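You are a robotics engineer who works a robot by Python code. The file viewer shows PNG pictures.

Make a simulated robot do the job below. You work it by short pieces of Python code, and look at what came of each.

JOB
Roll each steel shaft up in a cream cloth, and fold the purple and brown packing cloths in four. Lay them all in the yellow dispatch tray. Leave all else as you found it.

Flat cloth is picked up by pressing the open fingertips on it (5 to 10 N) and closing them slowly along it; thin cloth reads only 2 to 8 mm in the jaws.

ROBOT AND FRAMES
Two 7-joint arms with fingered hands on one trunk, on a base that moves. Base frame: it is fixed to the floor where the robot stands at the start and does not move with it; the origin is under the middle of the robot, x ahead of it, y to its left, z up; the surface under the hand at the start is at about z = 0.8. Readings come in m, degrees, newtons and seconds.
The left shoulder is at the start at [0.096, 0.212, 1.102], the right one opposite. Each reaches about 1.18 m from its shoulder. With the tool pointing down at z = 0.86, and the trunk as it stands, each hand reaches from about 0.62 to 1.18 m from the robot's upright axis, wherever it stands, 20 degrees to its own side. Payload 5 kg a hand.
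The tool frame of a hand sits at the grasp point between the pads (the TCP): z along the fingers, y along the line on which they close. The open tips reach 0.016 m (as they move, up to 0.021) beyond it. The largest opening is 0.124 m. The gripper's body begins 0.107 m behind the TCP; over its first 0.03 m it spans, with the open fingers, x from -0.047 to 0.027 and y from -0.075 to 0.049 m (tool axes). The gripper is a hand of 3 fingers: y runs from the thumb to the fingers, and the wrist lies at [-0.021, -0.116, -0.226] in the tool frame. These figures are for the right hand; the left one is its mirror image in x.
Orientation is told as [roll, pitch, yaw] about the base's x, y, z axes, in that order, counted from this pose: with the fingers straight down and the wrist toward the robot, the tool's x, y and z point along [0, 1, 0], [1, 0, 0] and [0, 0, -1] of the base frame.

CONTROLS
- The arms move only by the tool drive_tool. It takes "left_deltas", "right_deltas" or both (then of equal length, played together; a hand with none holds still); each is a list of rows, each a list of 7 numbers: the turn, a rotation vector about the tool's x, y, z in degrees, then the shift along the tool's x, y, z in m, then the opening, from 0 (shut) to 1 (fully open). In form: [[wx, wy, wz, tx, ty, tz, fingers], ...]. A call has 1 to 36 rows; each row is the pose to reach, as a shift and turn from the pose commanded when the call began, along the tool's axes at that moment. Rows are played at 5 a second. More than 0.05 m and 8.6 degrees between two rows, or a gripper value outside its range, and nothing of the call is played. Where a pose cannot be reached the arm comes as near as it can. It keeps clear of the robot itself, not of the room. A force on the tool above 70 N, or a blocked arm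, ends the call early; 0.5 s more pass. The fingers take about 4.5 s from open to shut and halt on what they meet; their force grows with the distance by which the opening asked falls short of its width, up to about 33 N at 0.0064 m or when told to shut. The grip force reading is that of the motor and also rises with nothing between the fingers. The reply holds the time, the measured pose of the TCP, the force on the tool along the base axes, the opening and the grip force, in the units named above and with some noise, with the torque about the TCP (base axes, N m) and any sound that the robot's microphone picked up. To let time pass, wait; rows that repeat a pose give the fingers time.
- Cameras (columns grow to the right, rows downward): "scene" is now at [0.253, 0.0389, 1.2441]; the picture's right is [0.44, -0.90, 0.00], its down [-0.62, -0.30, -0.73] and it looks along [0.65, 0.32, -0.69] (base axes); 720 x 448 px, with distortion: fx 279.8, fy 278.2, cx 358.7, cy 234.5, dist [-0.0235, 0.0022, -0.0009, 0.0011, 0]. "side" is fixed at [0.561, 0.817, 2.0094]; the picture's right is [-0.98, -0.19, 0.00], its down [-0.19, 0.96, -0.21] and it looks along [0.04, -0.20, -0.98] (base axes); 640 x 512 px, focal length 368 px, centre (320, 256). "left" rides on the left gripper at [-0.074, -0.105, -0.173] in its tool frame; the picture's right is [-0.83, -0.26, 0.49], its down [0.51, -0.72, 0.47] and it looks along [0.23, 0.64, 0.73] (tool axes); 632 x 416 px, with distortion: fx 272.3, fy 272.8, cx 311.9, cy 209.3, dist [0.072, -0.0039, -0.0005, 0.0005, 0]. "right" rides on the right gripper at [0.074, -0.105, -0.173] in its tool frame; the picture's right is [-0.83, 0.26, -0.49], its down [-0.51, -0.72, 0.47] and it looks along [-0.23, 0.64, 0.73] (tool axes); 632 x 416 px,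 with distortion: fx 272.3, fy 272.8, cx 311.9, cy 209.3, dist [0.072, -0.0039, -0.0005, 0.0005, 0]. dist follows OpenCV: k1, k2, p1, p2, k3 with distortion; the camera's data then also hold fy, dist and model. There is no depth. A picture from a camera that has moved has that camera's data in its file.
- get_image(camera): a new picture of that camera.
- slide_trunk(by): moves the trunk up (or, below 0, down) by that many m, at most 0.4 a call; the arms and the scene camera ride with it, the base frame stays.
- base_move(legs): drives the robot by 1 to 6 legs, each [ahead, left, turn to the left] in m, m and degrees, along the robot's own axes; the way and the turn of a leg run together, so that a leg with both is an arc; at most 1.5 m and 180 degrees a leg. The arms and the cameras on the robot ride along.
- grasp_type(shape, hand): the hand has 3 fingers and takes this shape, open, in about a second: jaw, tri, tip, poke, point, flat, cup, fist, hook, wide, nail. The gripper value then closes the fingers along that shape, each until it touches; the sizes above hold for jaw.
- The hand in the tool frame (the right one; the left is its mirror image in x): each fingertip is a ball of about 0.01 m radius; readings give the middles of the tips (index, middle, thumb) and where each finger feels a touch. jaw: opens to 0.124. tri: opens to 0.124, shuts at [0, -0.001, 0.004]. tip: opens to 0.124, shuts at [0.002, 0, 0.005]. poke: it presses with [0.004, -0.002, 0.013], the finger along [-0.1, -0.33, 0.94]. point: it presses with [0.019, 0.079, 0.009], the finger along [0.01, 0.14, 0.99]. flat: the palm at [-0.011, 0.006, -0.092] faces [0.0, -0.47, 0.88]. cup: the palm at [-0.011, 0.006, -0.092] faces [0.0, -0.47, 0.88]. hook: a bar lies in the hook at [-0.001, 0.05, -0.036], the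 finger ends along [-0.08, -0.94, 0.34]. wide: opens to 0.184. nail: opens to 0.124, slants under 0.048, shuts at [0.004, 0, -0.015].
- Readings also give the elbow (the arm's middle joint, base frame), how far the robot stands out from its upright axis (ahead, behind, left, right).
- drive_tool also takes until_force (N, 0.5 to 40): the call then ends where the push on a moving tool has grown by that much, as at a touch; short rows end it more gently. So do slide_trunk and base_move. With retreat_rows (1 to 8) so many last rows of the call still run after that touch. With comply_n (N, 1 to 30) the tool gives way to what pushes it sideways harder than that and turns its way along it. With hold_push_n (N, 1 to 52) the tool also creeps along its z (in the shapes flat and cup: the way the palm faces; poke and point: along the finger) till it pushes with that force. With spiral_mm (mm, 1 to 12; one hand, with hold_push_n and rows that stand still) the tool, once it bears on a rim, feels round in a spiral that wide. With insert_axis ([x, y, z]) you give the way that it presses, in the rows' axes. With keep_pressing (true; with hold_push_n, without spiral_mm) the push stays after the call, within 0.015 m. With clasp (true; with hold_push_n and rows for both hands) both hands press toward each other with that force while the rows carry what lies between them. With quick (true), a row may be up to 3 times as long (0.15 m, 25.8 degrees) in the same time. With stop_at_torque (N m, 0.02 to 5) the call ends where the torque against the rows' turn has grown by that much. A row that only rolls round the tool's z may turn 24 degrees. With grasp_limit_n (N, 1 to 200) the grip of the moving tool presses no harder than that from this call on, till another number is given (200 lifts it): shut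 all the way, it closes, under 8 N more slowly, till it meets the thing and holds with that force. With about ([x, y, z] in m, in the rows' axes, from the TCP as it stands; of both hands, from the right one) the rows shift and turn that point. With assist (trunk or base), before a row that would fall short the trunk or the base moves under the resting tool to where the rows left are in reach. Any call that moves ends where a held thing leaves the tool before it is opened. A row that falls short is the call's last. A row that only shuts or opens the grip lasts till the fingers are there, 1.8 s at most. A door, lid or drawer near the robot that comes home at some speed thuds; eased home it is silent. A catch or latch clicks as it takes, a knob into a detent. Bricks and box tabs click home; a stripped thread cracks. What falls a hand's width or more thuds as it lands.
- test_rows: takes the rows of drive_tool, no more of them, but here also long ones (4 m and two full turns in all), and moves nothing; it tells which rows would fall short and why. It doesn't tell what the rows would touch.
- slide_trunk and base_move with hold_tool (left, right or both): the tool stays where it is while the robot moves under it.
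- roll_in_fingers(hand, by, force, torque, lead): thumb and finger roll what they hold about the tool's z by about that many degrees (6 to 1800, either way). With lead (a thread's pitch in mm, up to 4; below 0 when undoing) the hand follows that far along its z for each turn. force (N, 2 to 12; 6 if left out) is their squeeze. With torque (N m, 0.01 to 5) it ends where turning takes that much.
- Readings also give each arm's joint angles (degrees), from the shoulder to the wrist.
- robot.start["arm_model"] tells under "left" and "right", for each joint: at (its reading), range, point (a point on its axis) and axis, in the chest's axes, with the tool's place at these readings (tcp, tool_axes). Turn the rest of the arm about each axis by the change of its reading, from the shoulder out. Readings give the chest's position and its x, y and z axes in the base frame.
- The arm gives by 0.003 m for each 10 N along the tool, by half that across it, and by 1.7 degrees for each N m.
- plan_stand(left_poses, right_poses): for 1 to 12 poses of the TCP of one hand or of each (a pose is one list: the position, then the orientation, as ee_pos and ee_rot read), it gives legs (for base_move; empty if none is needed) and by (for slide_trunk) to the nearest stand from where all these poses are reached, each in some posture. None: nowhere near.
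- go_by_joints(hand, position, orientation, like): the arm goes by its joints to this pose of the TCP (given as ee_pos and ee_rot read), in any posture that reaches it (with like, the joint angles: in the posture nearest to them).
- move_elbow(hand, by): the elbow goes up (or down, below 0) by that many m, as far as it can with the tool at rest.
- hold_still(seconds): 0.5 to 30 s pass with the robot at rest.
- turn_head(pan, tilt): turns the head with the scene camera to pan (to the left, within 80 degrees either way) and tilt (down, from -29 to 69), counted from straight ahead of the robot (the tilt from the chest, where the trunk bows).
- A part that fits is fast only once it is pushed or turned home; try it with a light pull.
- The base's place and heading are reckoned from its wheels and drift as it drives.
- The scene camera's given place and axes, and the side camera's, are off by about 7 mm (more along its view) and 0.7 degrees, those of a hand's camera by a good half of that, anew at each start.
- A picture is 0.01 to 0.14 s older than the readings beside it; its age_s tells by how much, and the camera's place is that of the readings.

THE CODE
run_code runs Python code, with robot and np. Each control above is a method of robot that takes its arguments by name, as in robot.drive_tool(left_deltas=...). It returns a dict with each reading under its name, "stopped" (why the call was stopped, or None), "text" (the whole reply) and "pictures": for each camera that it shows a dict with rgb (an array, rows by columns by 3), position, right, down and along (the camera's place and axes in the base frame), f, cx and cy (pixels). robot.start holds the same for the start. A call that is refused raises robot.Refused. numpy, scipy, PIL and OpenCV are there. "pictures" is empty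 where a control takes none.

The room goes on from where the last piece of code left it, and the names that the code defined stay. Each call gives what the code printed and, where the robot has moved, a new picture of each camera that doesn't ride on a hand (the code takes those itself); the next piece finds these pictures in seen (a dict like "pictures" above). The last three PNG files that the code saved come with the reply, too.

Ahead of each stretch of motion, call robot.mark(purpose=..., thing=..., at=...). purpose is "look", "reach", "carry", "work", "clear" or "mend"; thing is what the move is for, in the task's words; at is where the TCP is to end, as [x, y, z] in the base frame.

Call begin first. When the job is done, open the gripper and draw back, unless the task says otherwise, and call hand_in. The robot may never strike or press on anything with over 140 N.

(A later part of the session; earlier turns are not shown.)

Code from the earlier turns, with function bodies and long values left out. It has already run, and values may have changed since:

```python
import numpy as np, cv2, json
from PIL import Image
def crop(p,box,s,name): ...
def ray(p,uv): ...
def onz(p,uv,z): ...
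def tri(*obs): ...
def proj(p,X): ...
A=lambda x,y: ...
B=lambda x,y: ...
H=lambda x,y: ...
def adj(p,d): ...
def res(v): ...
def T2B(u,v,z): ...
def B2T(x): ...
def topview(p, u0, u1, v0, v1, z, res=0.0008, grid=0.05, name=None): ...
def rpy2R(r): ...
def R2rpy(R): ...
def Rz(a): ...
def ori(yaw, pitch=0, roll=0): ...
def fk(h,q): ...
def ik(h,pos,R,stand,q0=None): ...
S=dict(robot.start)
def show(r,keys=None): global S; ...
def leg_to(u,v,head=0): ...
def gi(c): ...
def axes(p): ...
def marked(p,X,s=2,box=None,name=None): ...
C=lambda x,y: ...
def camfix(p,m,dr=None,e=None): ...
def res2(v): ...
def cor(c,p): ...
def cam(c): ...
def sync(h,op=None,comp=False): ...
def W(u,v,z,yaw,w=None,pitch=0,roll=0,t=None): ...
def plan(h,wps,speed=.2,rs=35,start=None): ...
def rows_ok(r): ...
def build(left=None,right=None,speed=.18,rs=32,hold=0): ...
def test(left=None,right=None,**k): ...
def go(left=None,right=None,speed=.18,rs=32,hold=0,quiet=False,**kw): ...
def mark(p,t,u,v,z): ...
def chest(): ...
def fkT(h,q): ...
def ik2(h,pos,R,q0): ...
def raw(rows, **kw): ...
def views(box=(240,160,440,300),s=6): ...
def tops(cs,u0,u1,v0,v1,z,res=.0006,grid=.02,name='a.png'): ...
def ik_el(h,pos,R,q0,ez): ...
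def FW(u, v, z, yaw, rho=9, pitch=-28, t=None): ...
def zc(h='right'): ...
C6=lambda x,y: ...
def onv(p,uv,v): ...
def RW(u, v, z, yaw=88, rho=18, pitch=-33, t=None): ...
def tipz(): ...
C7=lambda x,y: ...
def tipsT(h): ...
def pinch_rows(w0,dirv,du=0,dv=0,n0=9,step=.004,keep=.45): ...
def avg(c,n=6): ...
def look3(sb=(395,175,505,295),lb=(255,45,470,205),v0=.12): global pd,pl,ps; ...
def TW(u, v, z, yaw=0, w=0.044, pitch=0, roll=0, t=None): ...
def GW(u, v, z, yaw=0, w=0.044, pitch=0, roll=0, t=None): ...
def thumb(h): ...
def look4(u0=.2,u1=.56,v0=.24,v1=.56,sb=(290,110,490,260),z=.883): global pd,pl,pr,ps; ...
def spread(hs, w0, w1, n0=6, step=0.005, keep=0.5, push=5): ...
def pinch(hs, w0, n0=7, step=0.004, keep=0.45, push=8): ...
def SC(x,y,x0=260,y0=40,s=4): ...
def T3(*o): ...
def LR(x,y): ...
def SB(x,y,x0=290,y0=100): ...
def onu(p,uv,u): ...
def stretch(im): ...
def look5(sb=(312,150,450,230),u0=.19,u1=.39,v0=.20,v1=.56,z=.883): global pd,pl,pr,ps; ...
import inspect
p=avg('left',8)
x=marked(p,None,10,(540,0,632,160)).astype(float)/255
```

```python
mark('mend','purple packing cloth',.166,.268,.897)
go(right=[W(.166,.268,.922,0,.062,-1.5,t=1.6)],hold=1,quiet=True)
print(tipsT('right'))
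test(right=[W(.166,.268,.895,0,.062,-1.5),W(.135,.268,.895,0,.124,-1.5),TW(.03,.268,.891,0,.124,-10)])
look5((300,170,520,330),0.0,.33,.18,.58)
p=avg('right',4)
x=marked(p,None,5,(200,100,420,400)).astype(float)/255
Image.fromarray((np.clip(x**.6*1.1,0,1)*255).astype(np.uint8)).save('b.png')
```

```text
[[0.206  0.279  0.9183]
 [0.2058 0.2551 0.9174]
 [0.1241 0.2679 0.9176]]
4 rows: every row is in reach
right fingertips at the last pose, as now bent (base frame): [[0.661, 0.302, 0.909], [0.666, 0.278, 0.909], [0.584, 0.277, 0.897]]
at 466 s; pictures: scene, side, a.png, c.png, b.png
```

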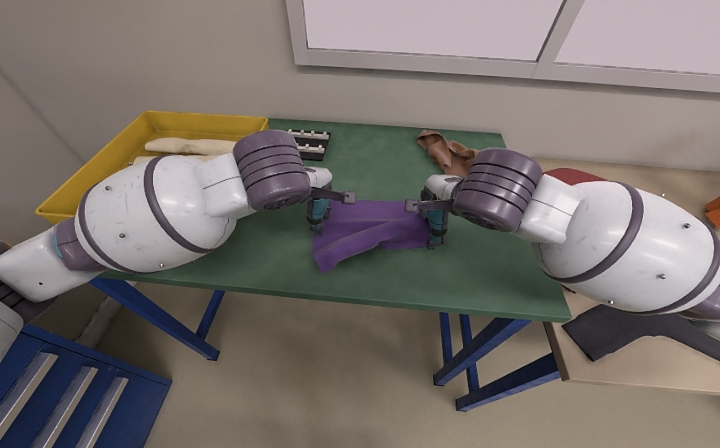

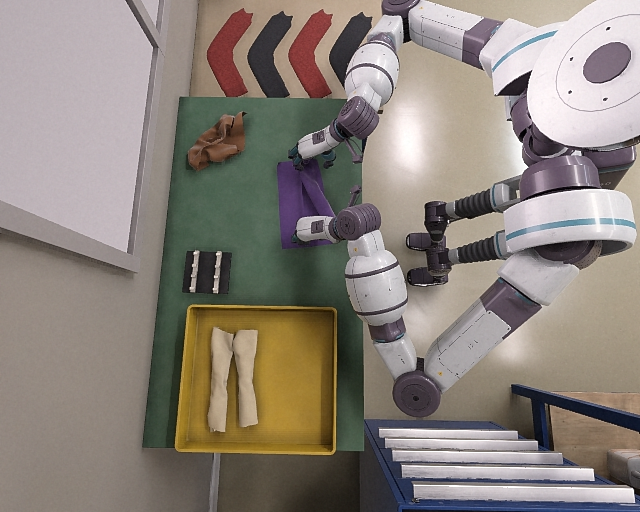

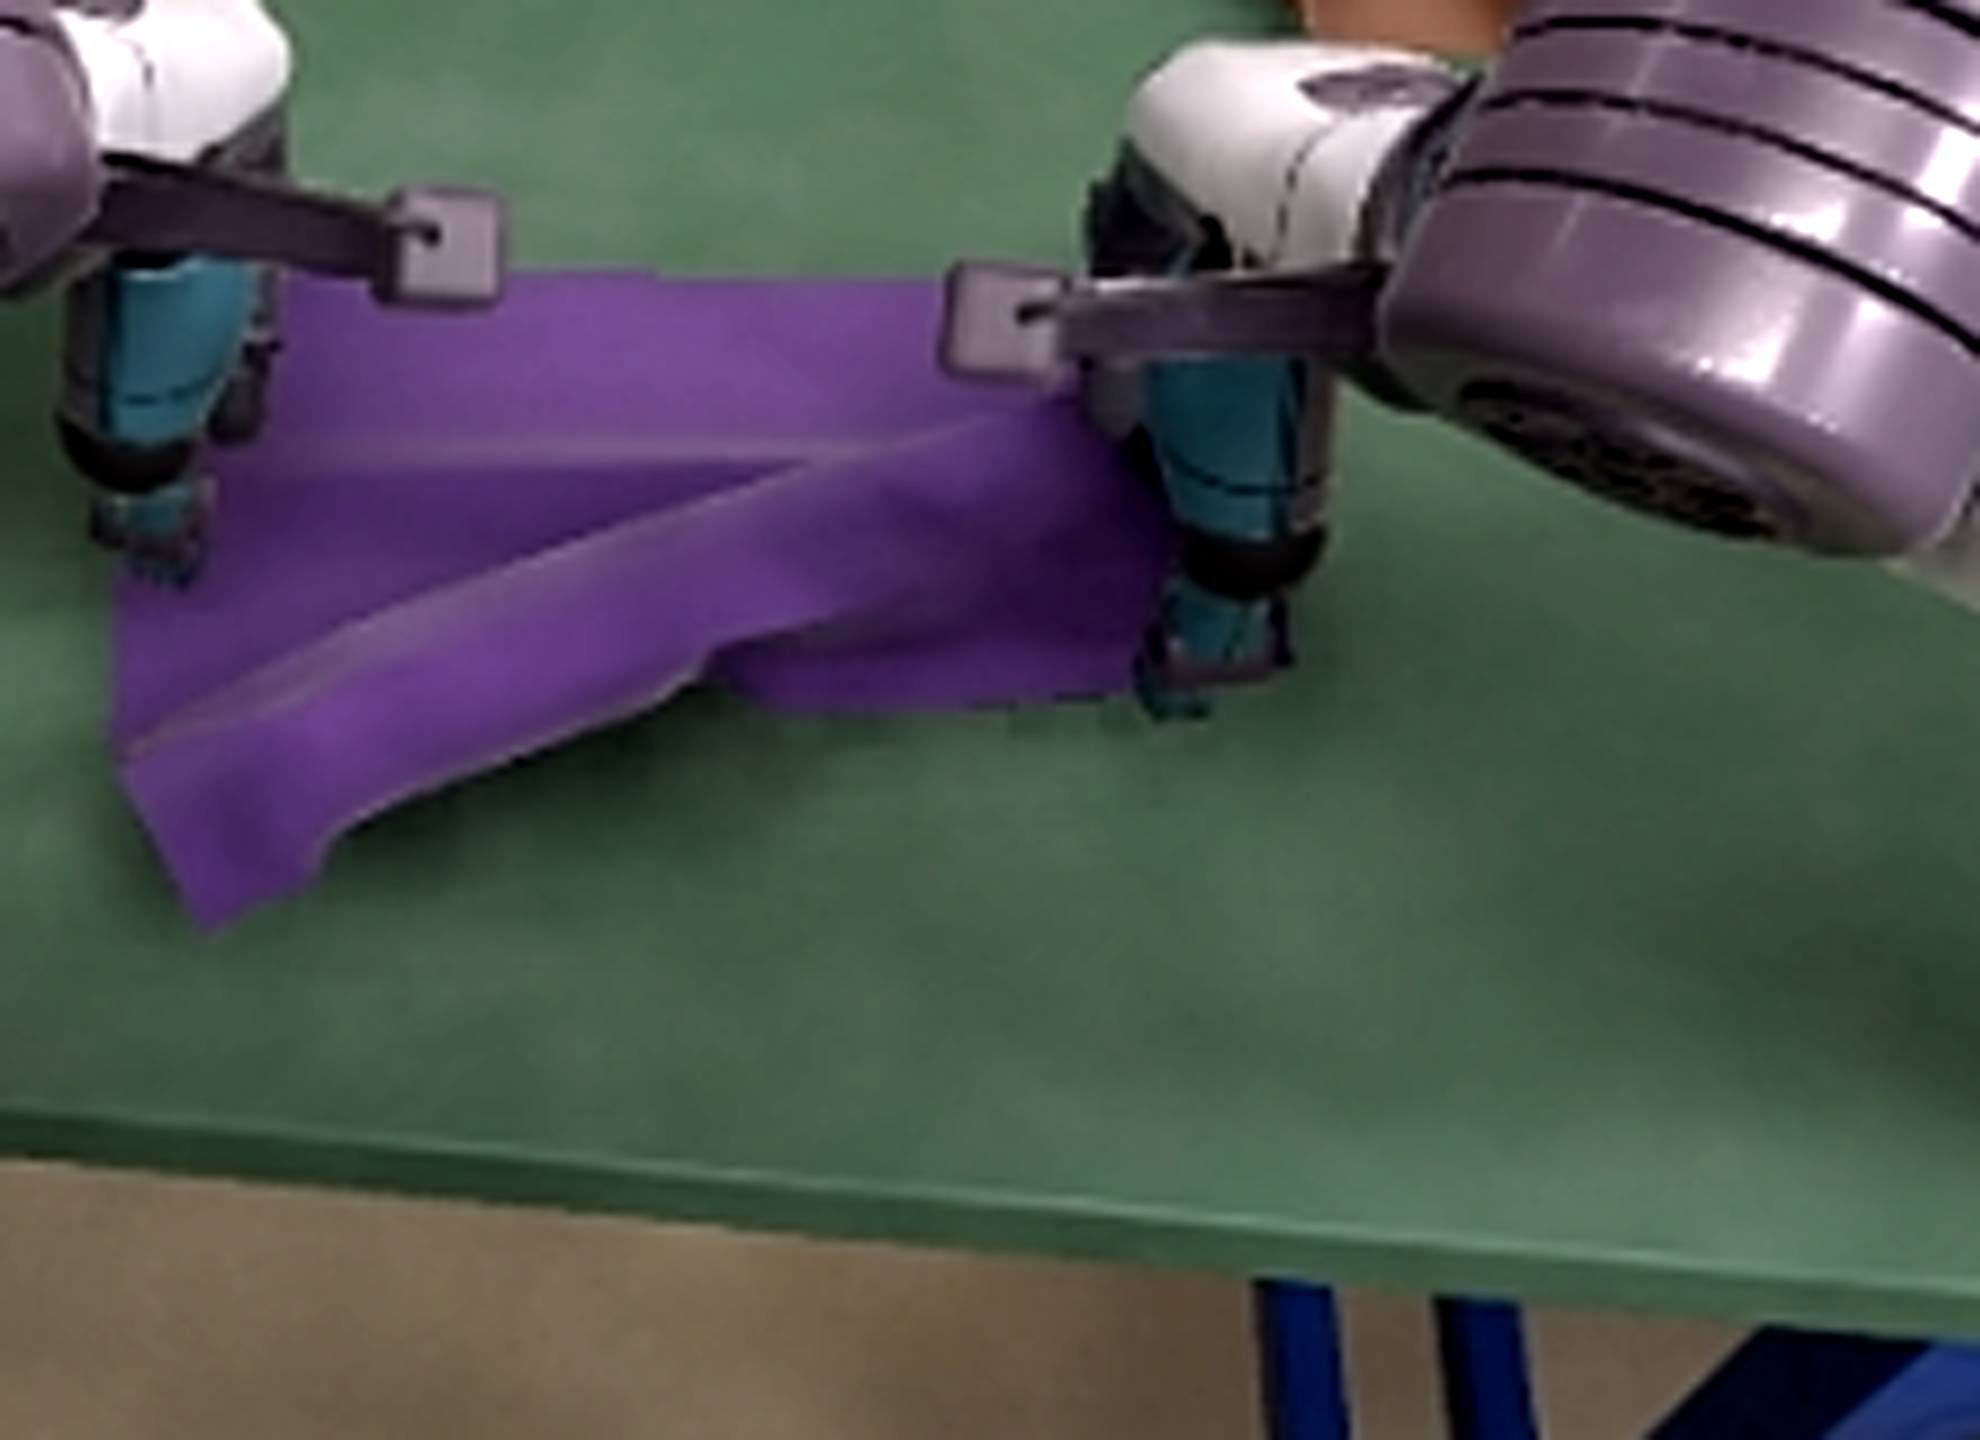

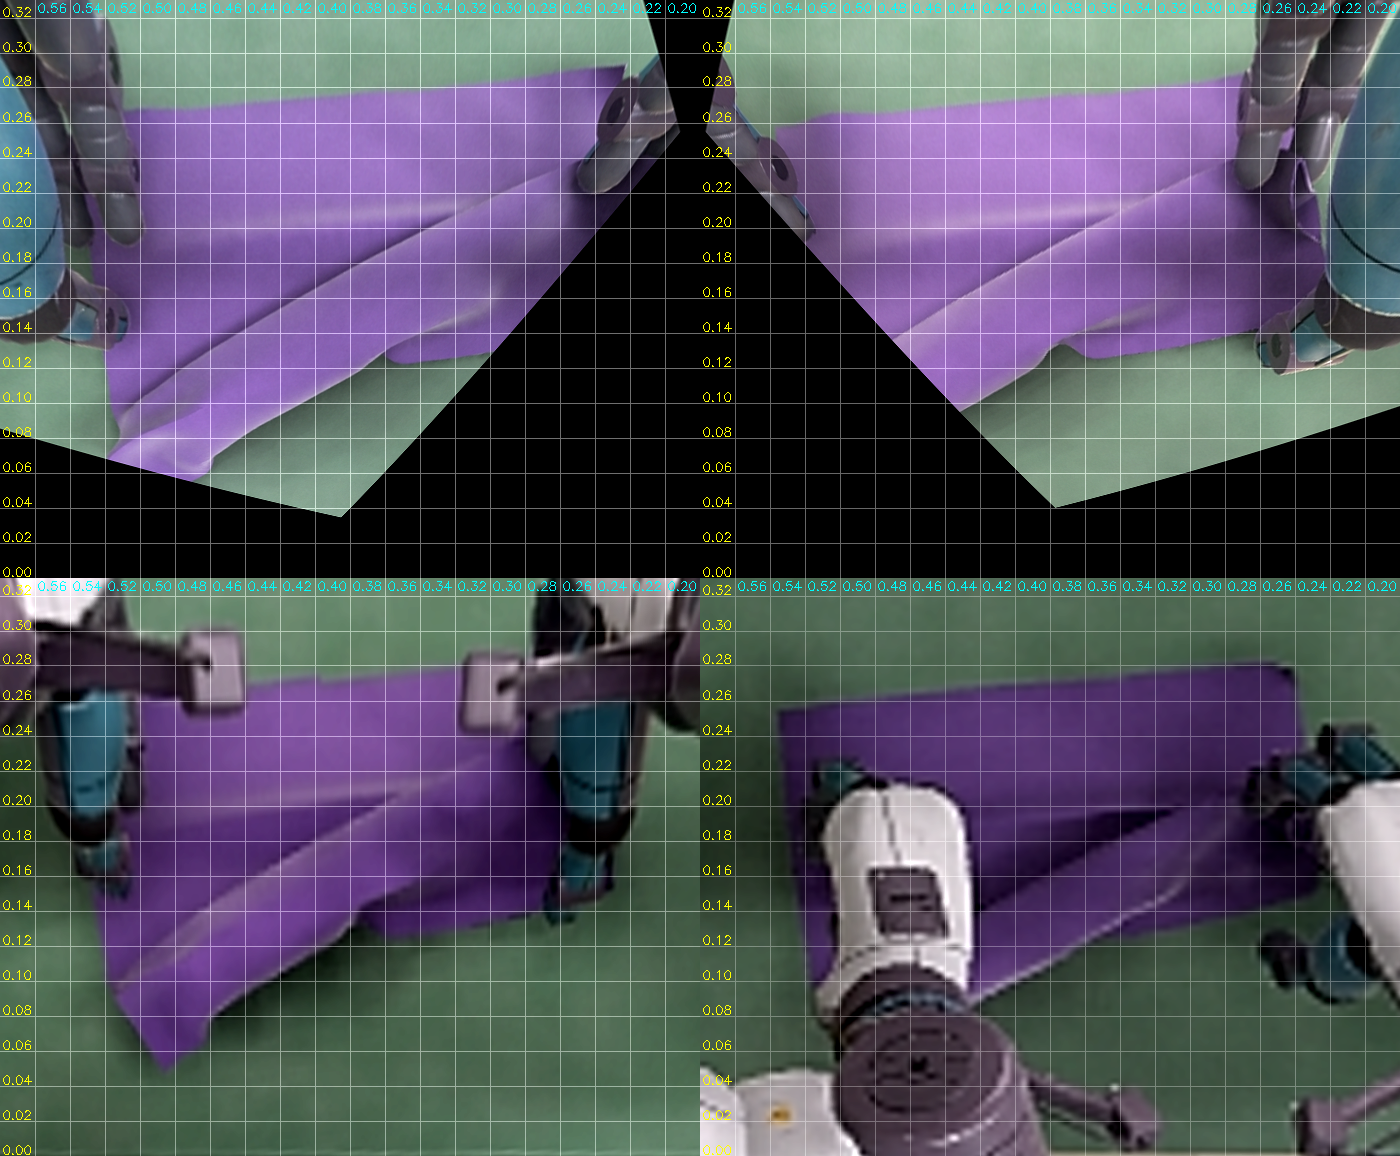

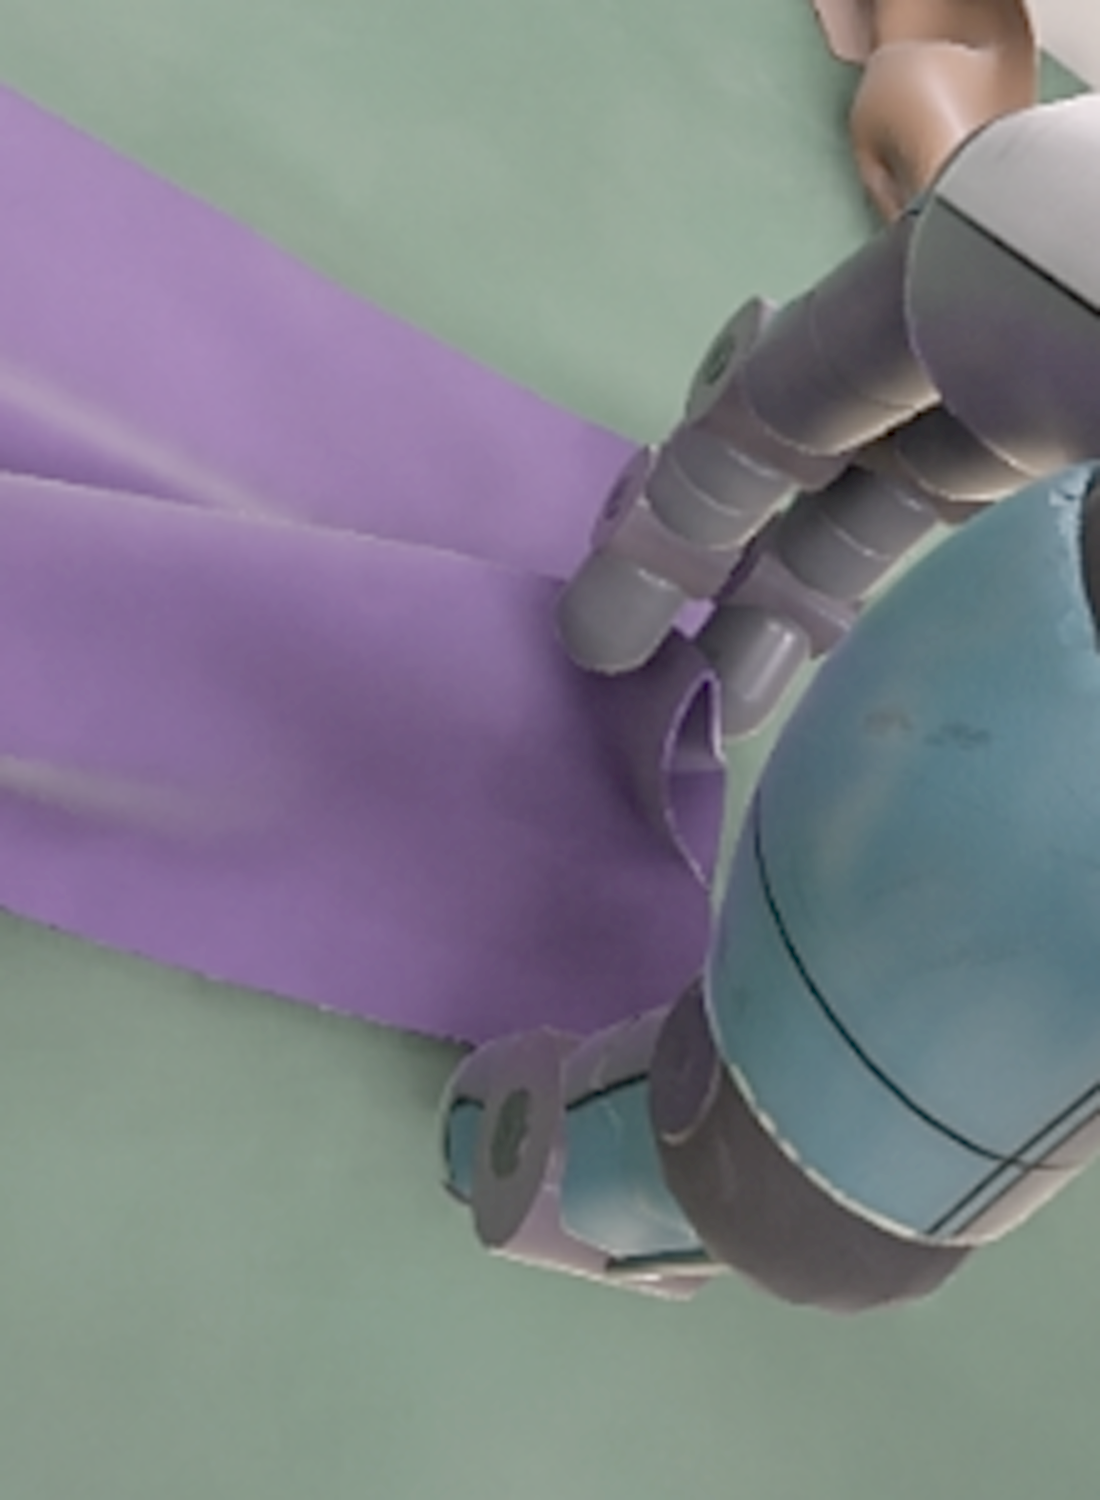

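```python
a=[TW(.152,.258,.912,4,.040,-14,t=1.0),TW(.158,.258,.894,6,.036,-22,t=.8)]
b=[TW(.10,.255,.891,10,.042,-22,t=1.2),TW(.036,.25,.891,12,.10,-13,t=2.4)]
test(right=a+b)
mark('mend','purple packing cloth',.095,.26,.90)
go(right=a,hold=1,quiet=True)
print(tipsT('right'),S['right_ft_force'])
p=avg('right',4)
x=marked(p,None,5,(200,100,420,400)).astype(float)/255
Image.fromarray((np.clip(x**.6*1.1,0,1)*255).astype(np.uint8)).save('b.png')
Image.fromarray(stretch(marked(avg('scene',4),None,7,(300,170,480,300)))).save('a.png')
```

```text
27 rows: right hand would fall short: row 22, 23, 24, 25, 26 (row 22: joint 4 at its end (1 is at the shoulder); short by 0.005 m and 1.0 degrees; the last pose is in reach with the trunk moved by 0.05 m; with assist the robot looks for a place from which the rows are in reach)
right fingertips at the last pose, as now bent (base frame): [[0.65, 0.302, 0.912], [0.661, 0.279, 0.912], [0.581, 0.262, 0.895]]
[[0.2078 0.2761 0.9138]
 [0.2118 0.2529 0.9135]
 [0.1578 0.2593 0.8942]] [0.2, 1.0, 0.1]
at 468 s; pictures: scene, side, b.png, a.png
```

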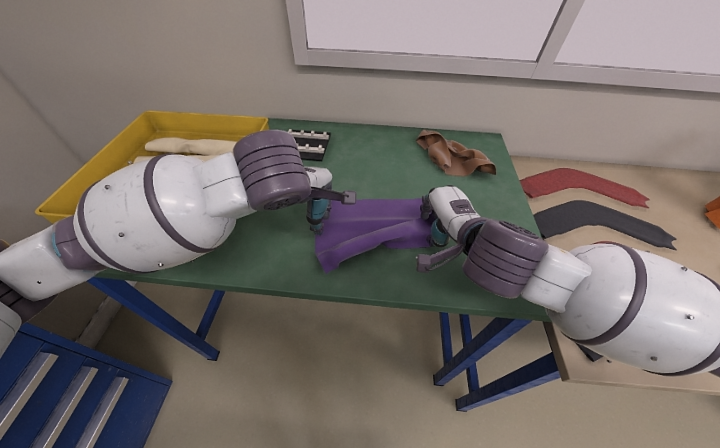

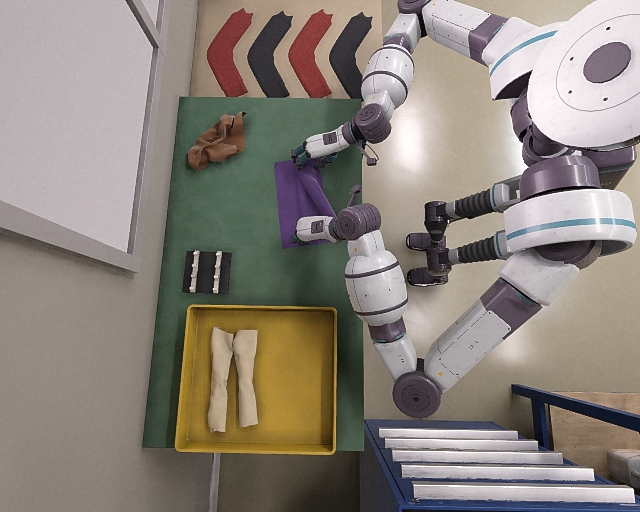

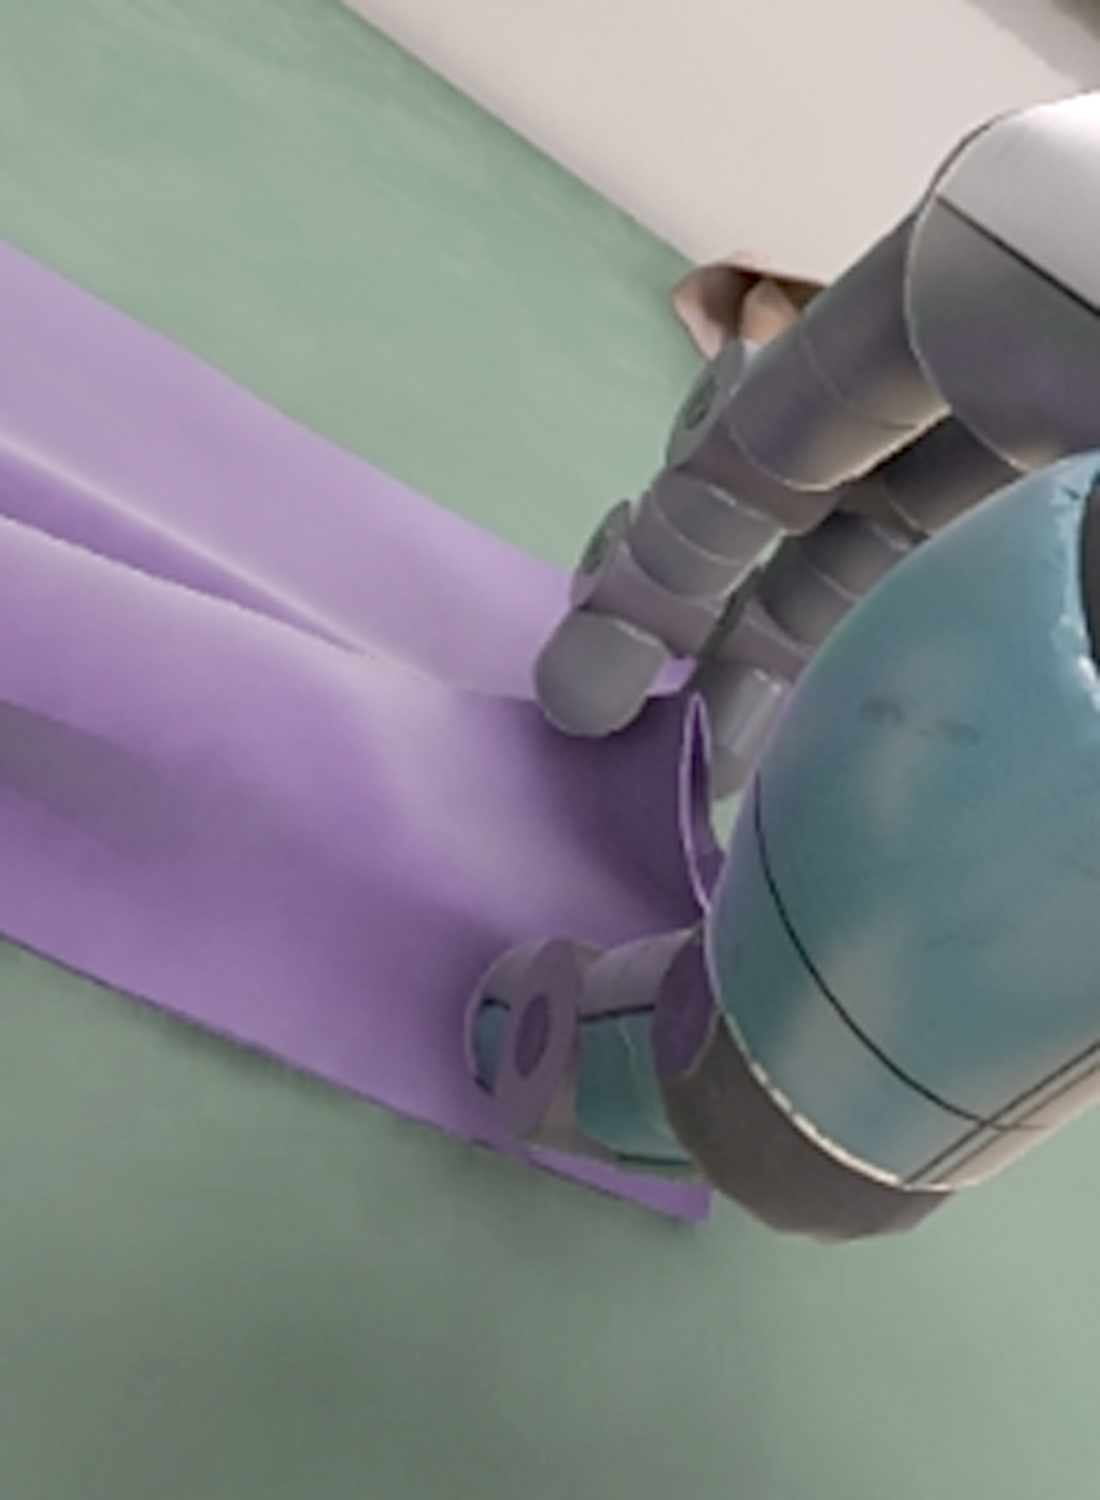

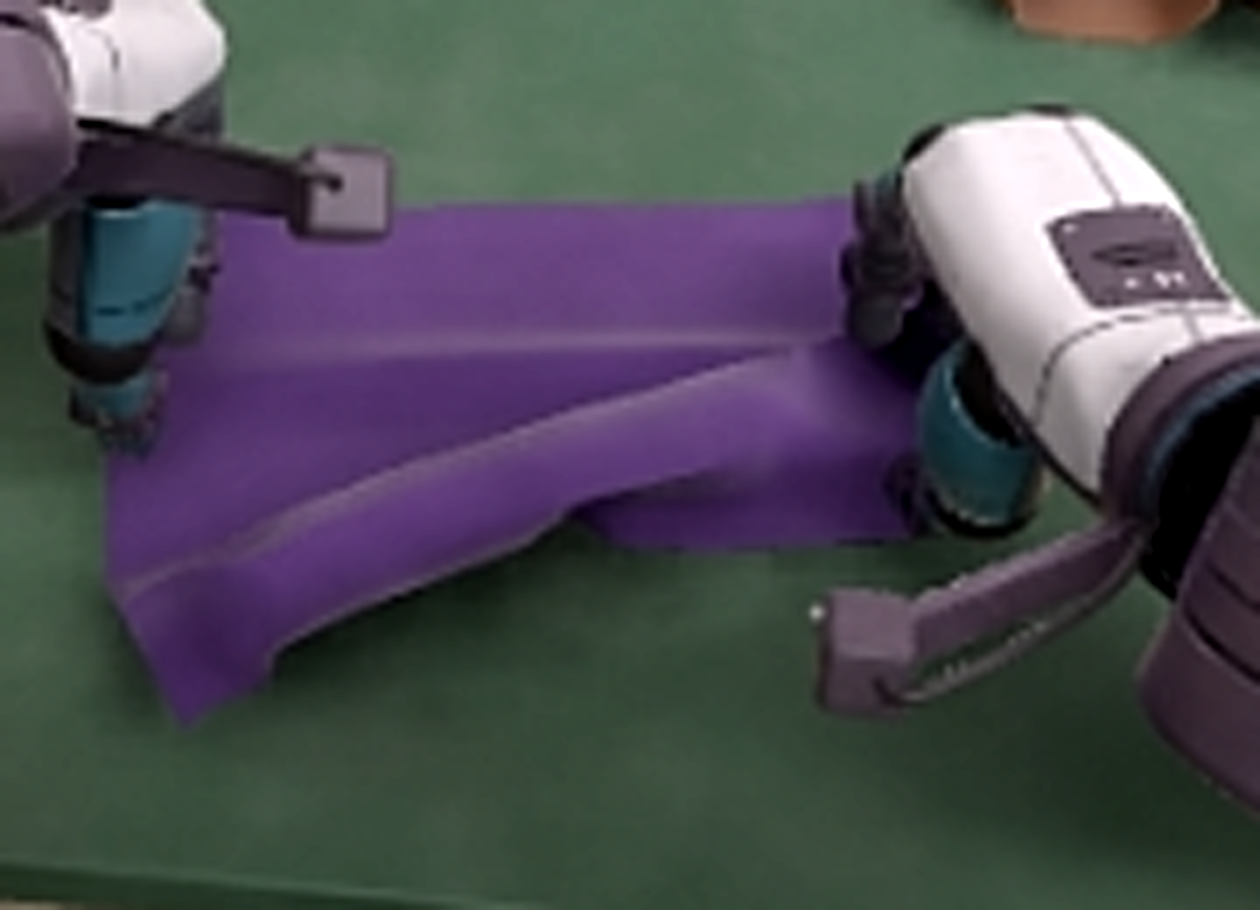

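```python
b=[TW(.158,.259,.8935,6,.036,-22,t=.8),TW(.105,.256,.893,2,.044,-21,t=1.2),TW(.040,.25,.893,-3,.106,-11.5,t=2.6)]
test(right=b)
go(right=b,hold=1,hold_push_n=4)
print(tipsT('right'))
look5((300,170,520,330),0.0,.33,.18,.58)
```

```text
23 rows: every row is in reach
right fingertips at the last pose, as now bent (base frame): [[0.654, 0.278, 0.909], [0.659, 0.254, 0.909], [0.602, 0.261, 0.9]]
t 473.1 stopped: None
left T [0.1549 0.5033 0.9223] rot [ 0.     -0.1     0.0798] F [0.5, -0.1, -0.5] w 0.0232 gf 0.0 q [74.4, 46.5, -57.5, 132.0, 33.0, -94.5, 66.7] el [-0.113   0.9222  1.0268]
right T [0.1021 0.2474 0.9073] rot [  0.1    -11.3     -1.5202] F [0.5, 0.8, 4.0] w 0.1084 gf 0.0 q [67.4, 53.3, -62.3, 143.2, 14.5, -92.2, 74.9] el [-0.1626 -0.1925  1.024 ]
   right joints allow a turn about the tool's z of [30.0, -270.0]
[[0.1664 0.2537 0.9145]
 [0.1641 0.2303 0.9149]
 [0.04   0.2491 0.8908]]
at 473 s; pictures: scene, side, a.png, b.png, c.png
```

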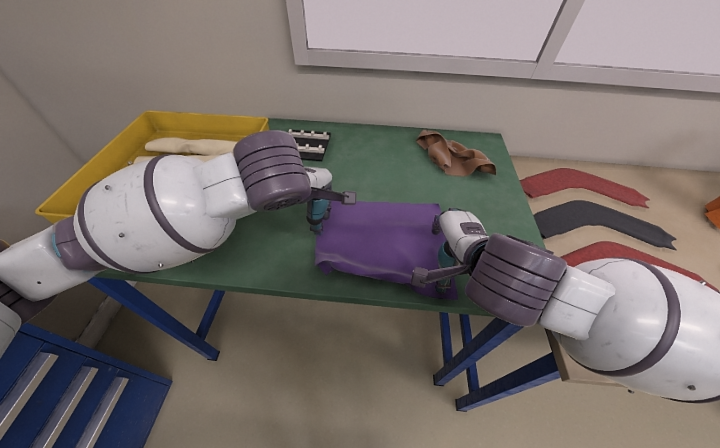

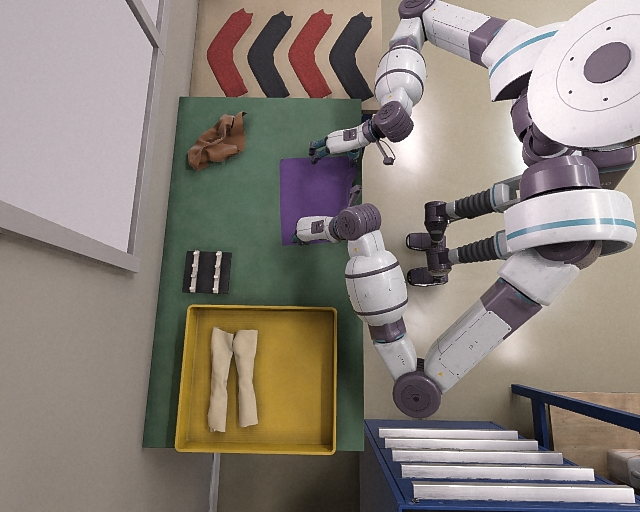

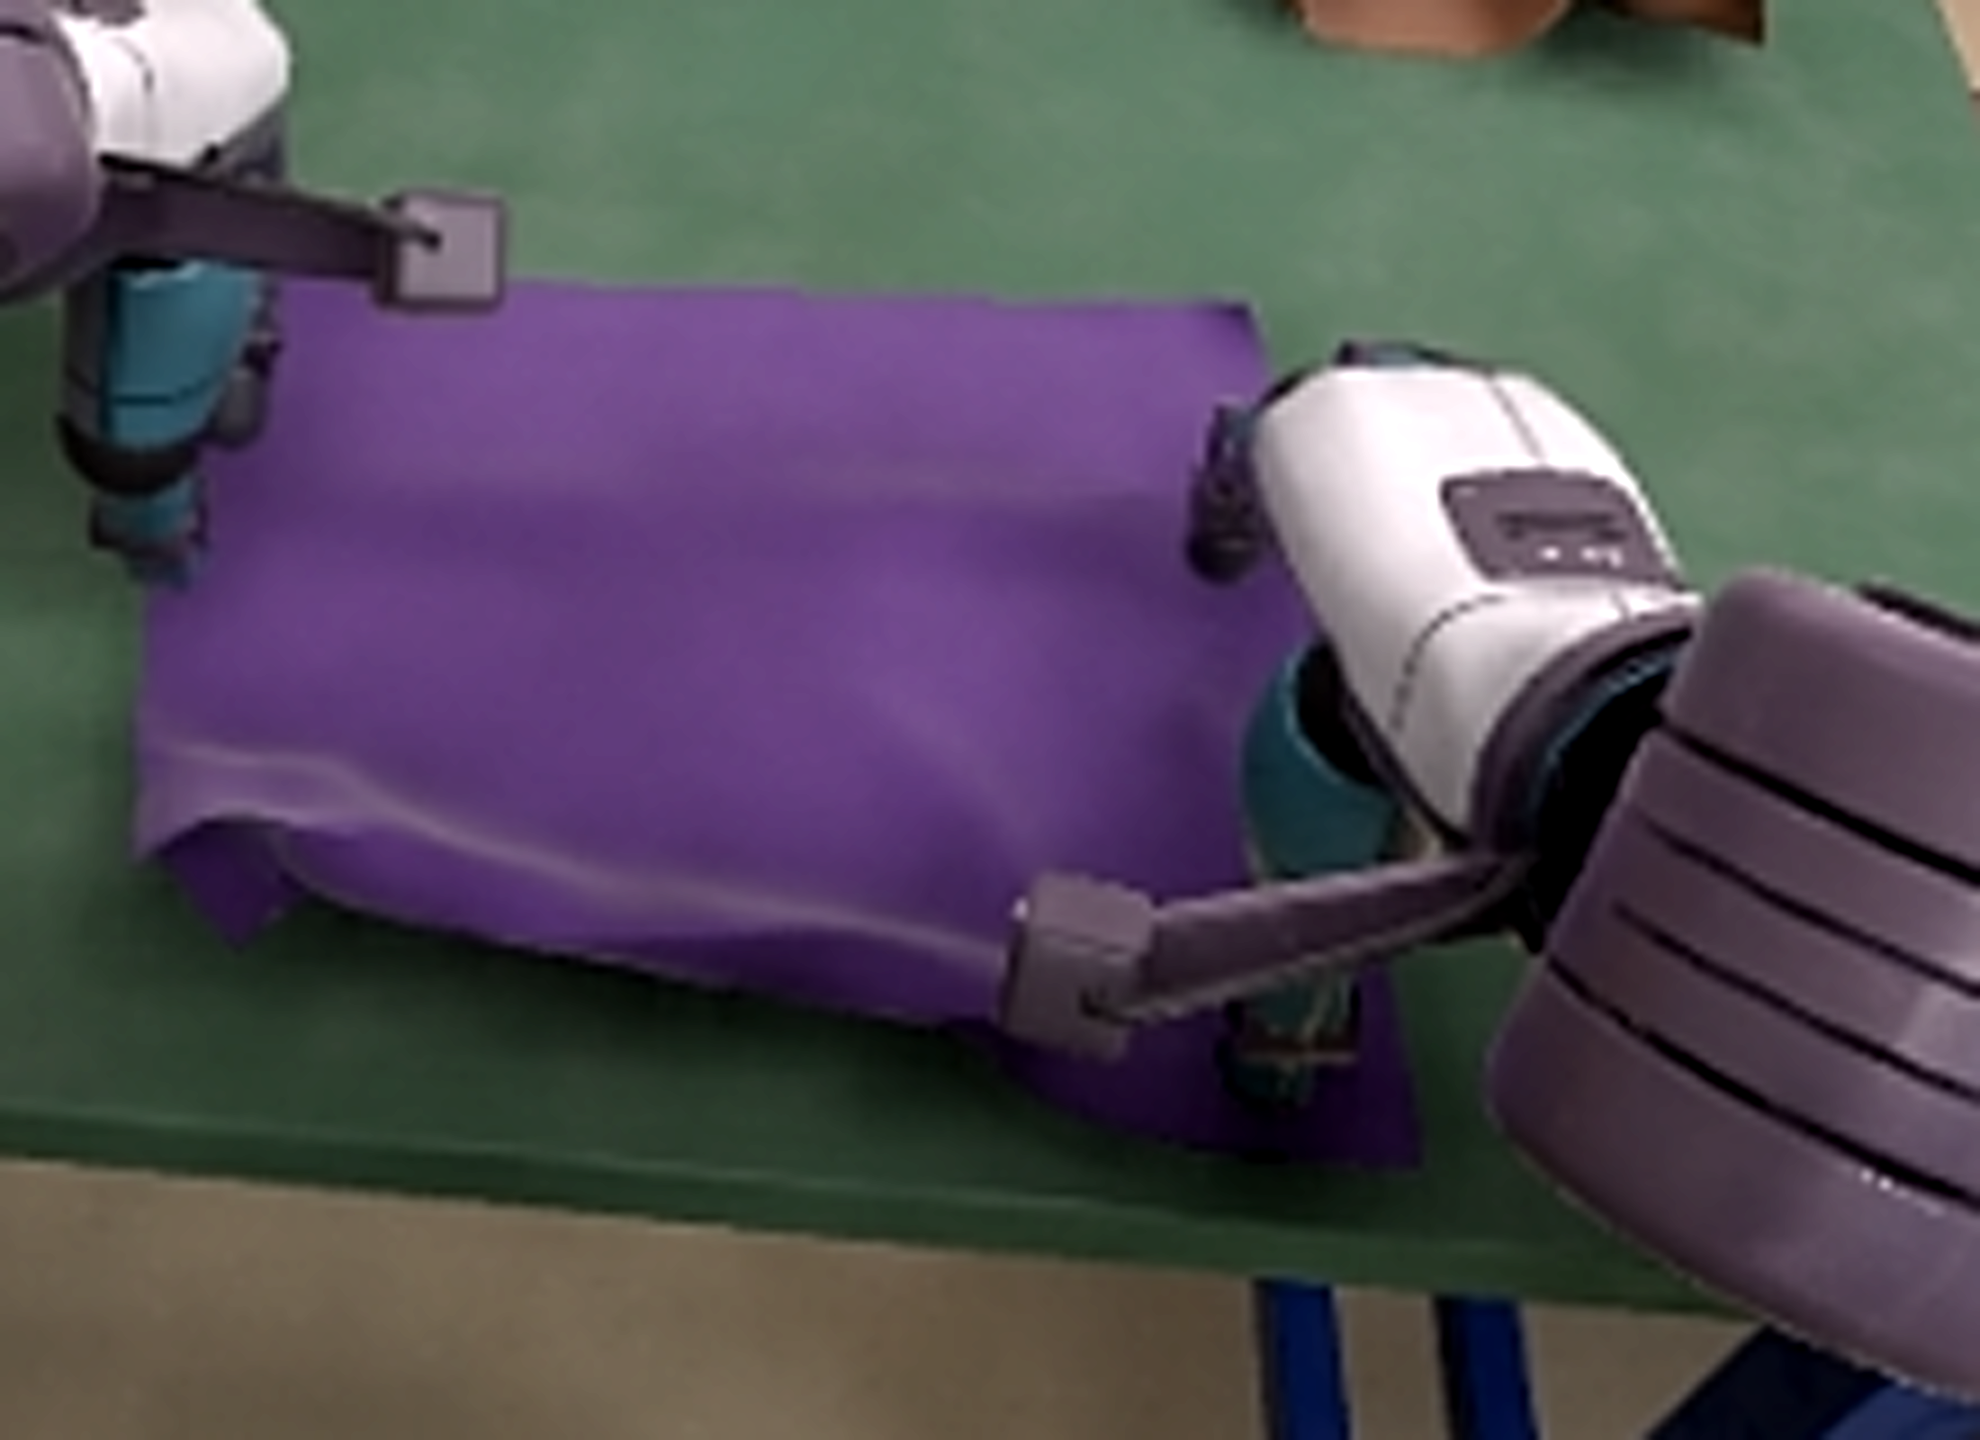

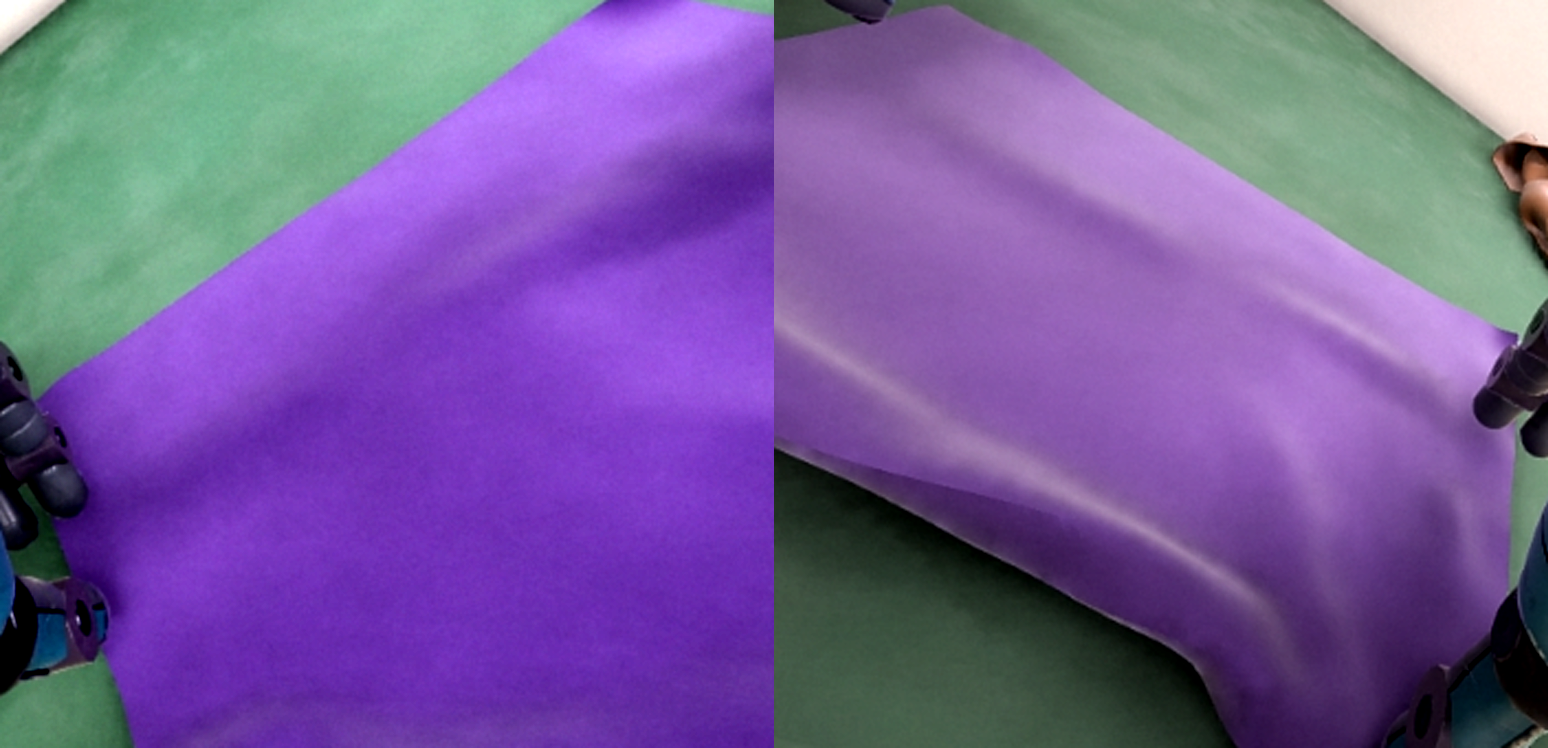

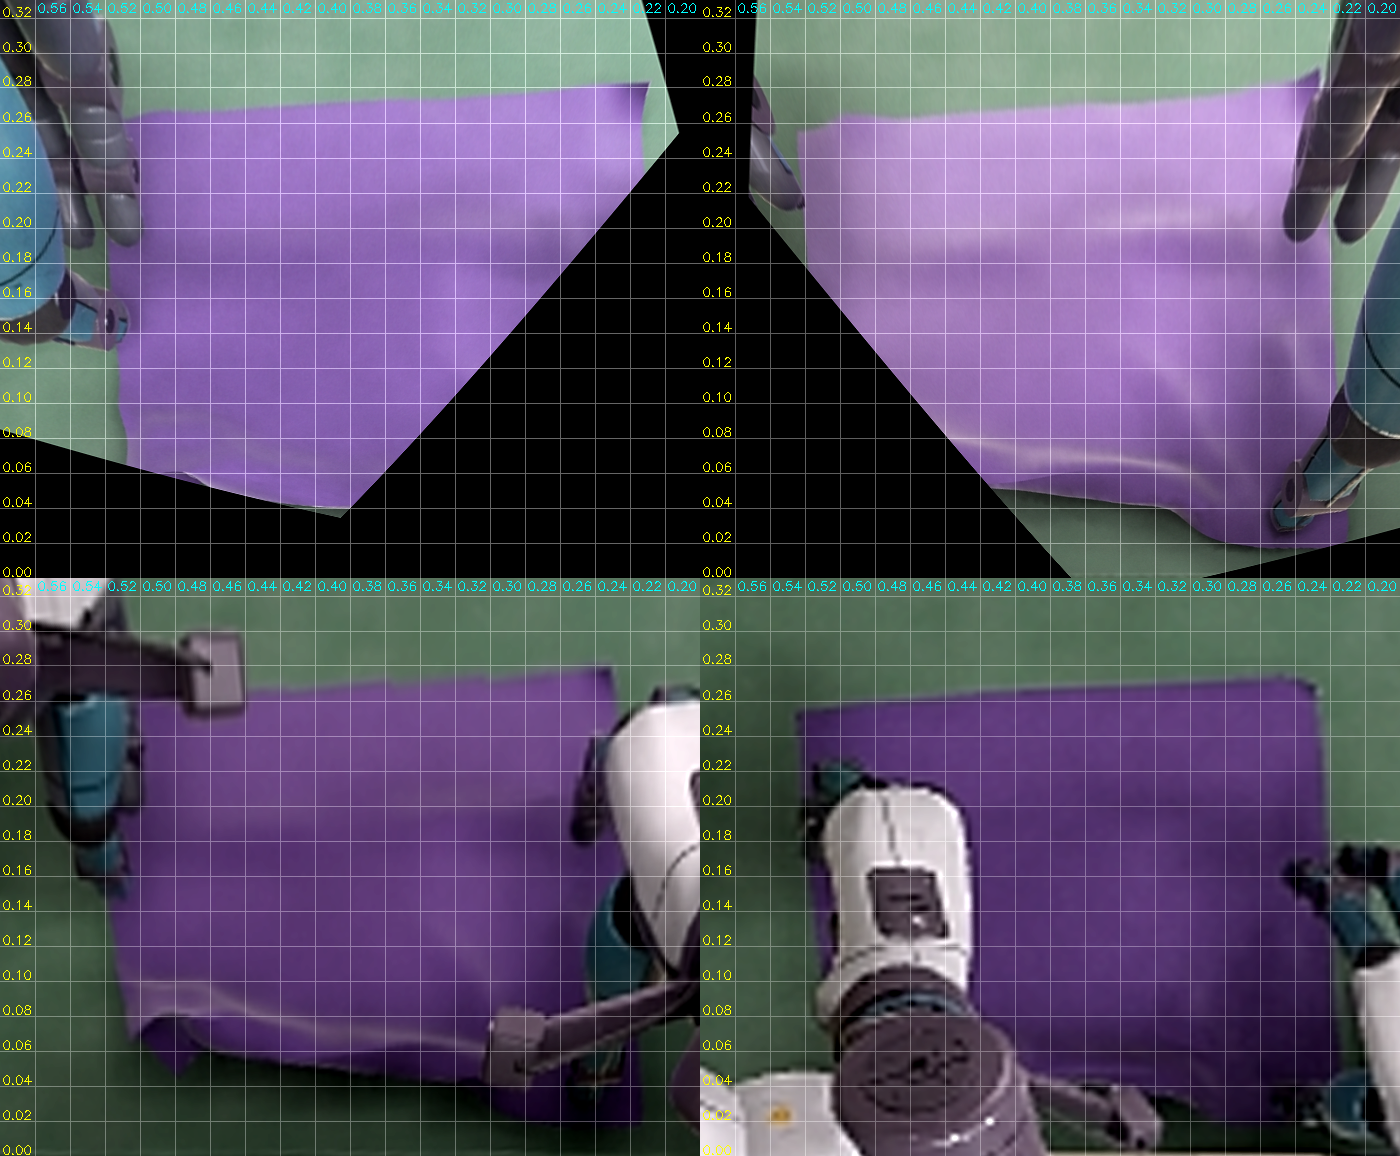

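```python
mark('reach','purple packing cloth',.144,.260,.897)
R_=[TW(.044,.25,.918,-2,.10,-9,t=.7),W(.135,.258,.925,3,.066,-3,t=1.2),W(.1445,.260,.912,4,.048,-1.5,t=.8)]
L_=[W(.14,.485,.925,3,.040,-1,t=1.6),W(.129,.476,.914,4,.048,-1.5,t=1.1)]
test(left=L_,right=R_)
go(left=L_,right=R_,hold=1)
print(tipsT('left'),tipsT('right'))
look5((300,170,520,330),0.0,.33,.18,.58)
```

```text
14 rows: every row is in reach
left fingertips at the last pose, as now bent (base frame): [[0.638, 0.493, 0.909], [0.631, 0.516, 0.909], [0.594, 0.49, 0.909]]
right fingertips at the last pose, as now bent (base frame): [[0.727, 0.311, 0.909], [0.733, 0.288, 0.909], [0.607, 0.269, 0.906]]
t 476.6 stopped: None
left T [0.1289 0.4764 0.9137] rot [-0.2    -1.3     3.6798] F [0.6, -0.2, -0.5] w 0.0475 gf 0.0 q [73.0, 42.8, -59.7, 135.0, 27.3, -100.6, 72.6] el [-0.1041  0.8982  1.0039]
right T [0.1438 0.2604 0.9121] rot [ 0.     -1.5     5.5798] F [-0.1, 0.5, 0.2] w 0.0472 gf 0.0 q [73.6, 50.6, -59.1, 134.2, 32.8, -88.3, 64.2] el [-0.1265 -0.1776  1.038 ]
   left joints allow a turn about the tool's z of [260.0, -20.0]
   right joints allow a turn about the tool's z of [90.0, -240.0]
[[0.1621 0.4693 0.9094]
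 [0.1616 0.4941 0.9085]
 [0.0943 0.4745 0.91  ]] [[0.1757 0.2716 0.9082]
 [0.1783 0.2471 0.9081]
 [0.1101 0.2569 0.9072]]
at 477 s; pictures: scene, side, a.png, b.png, c.png
```

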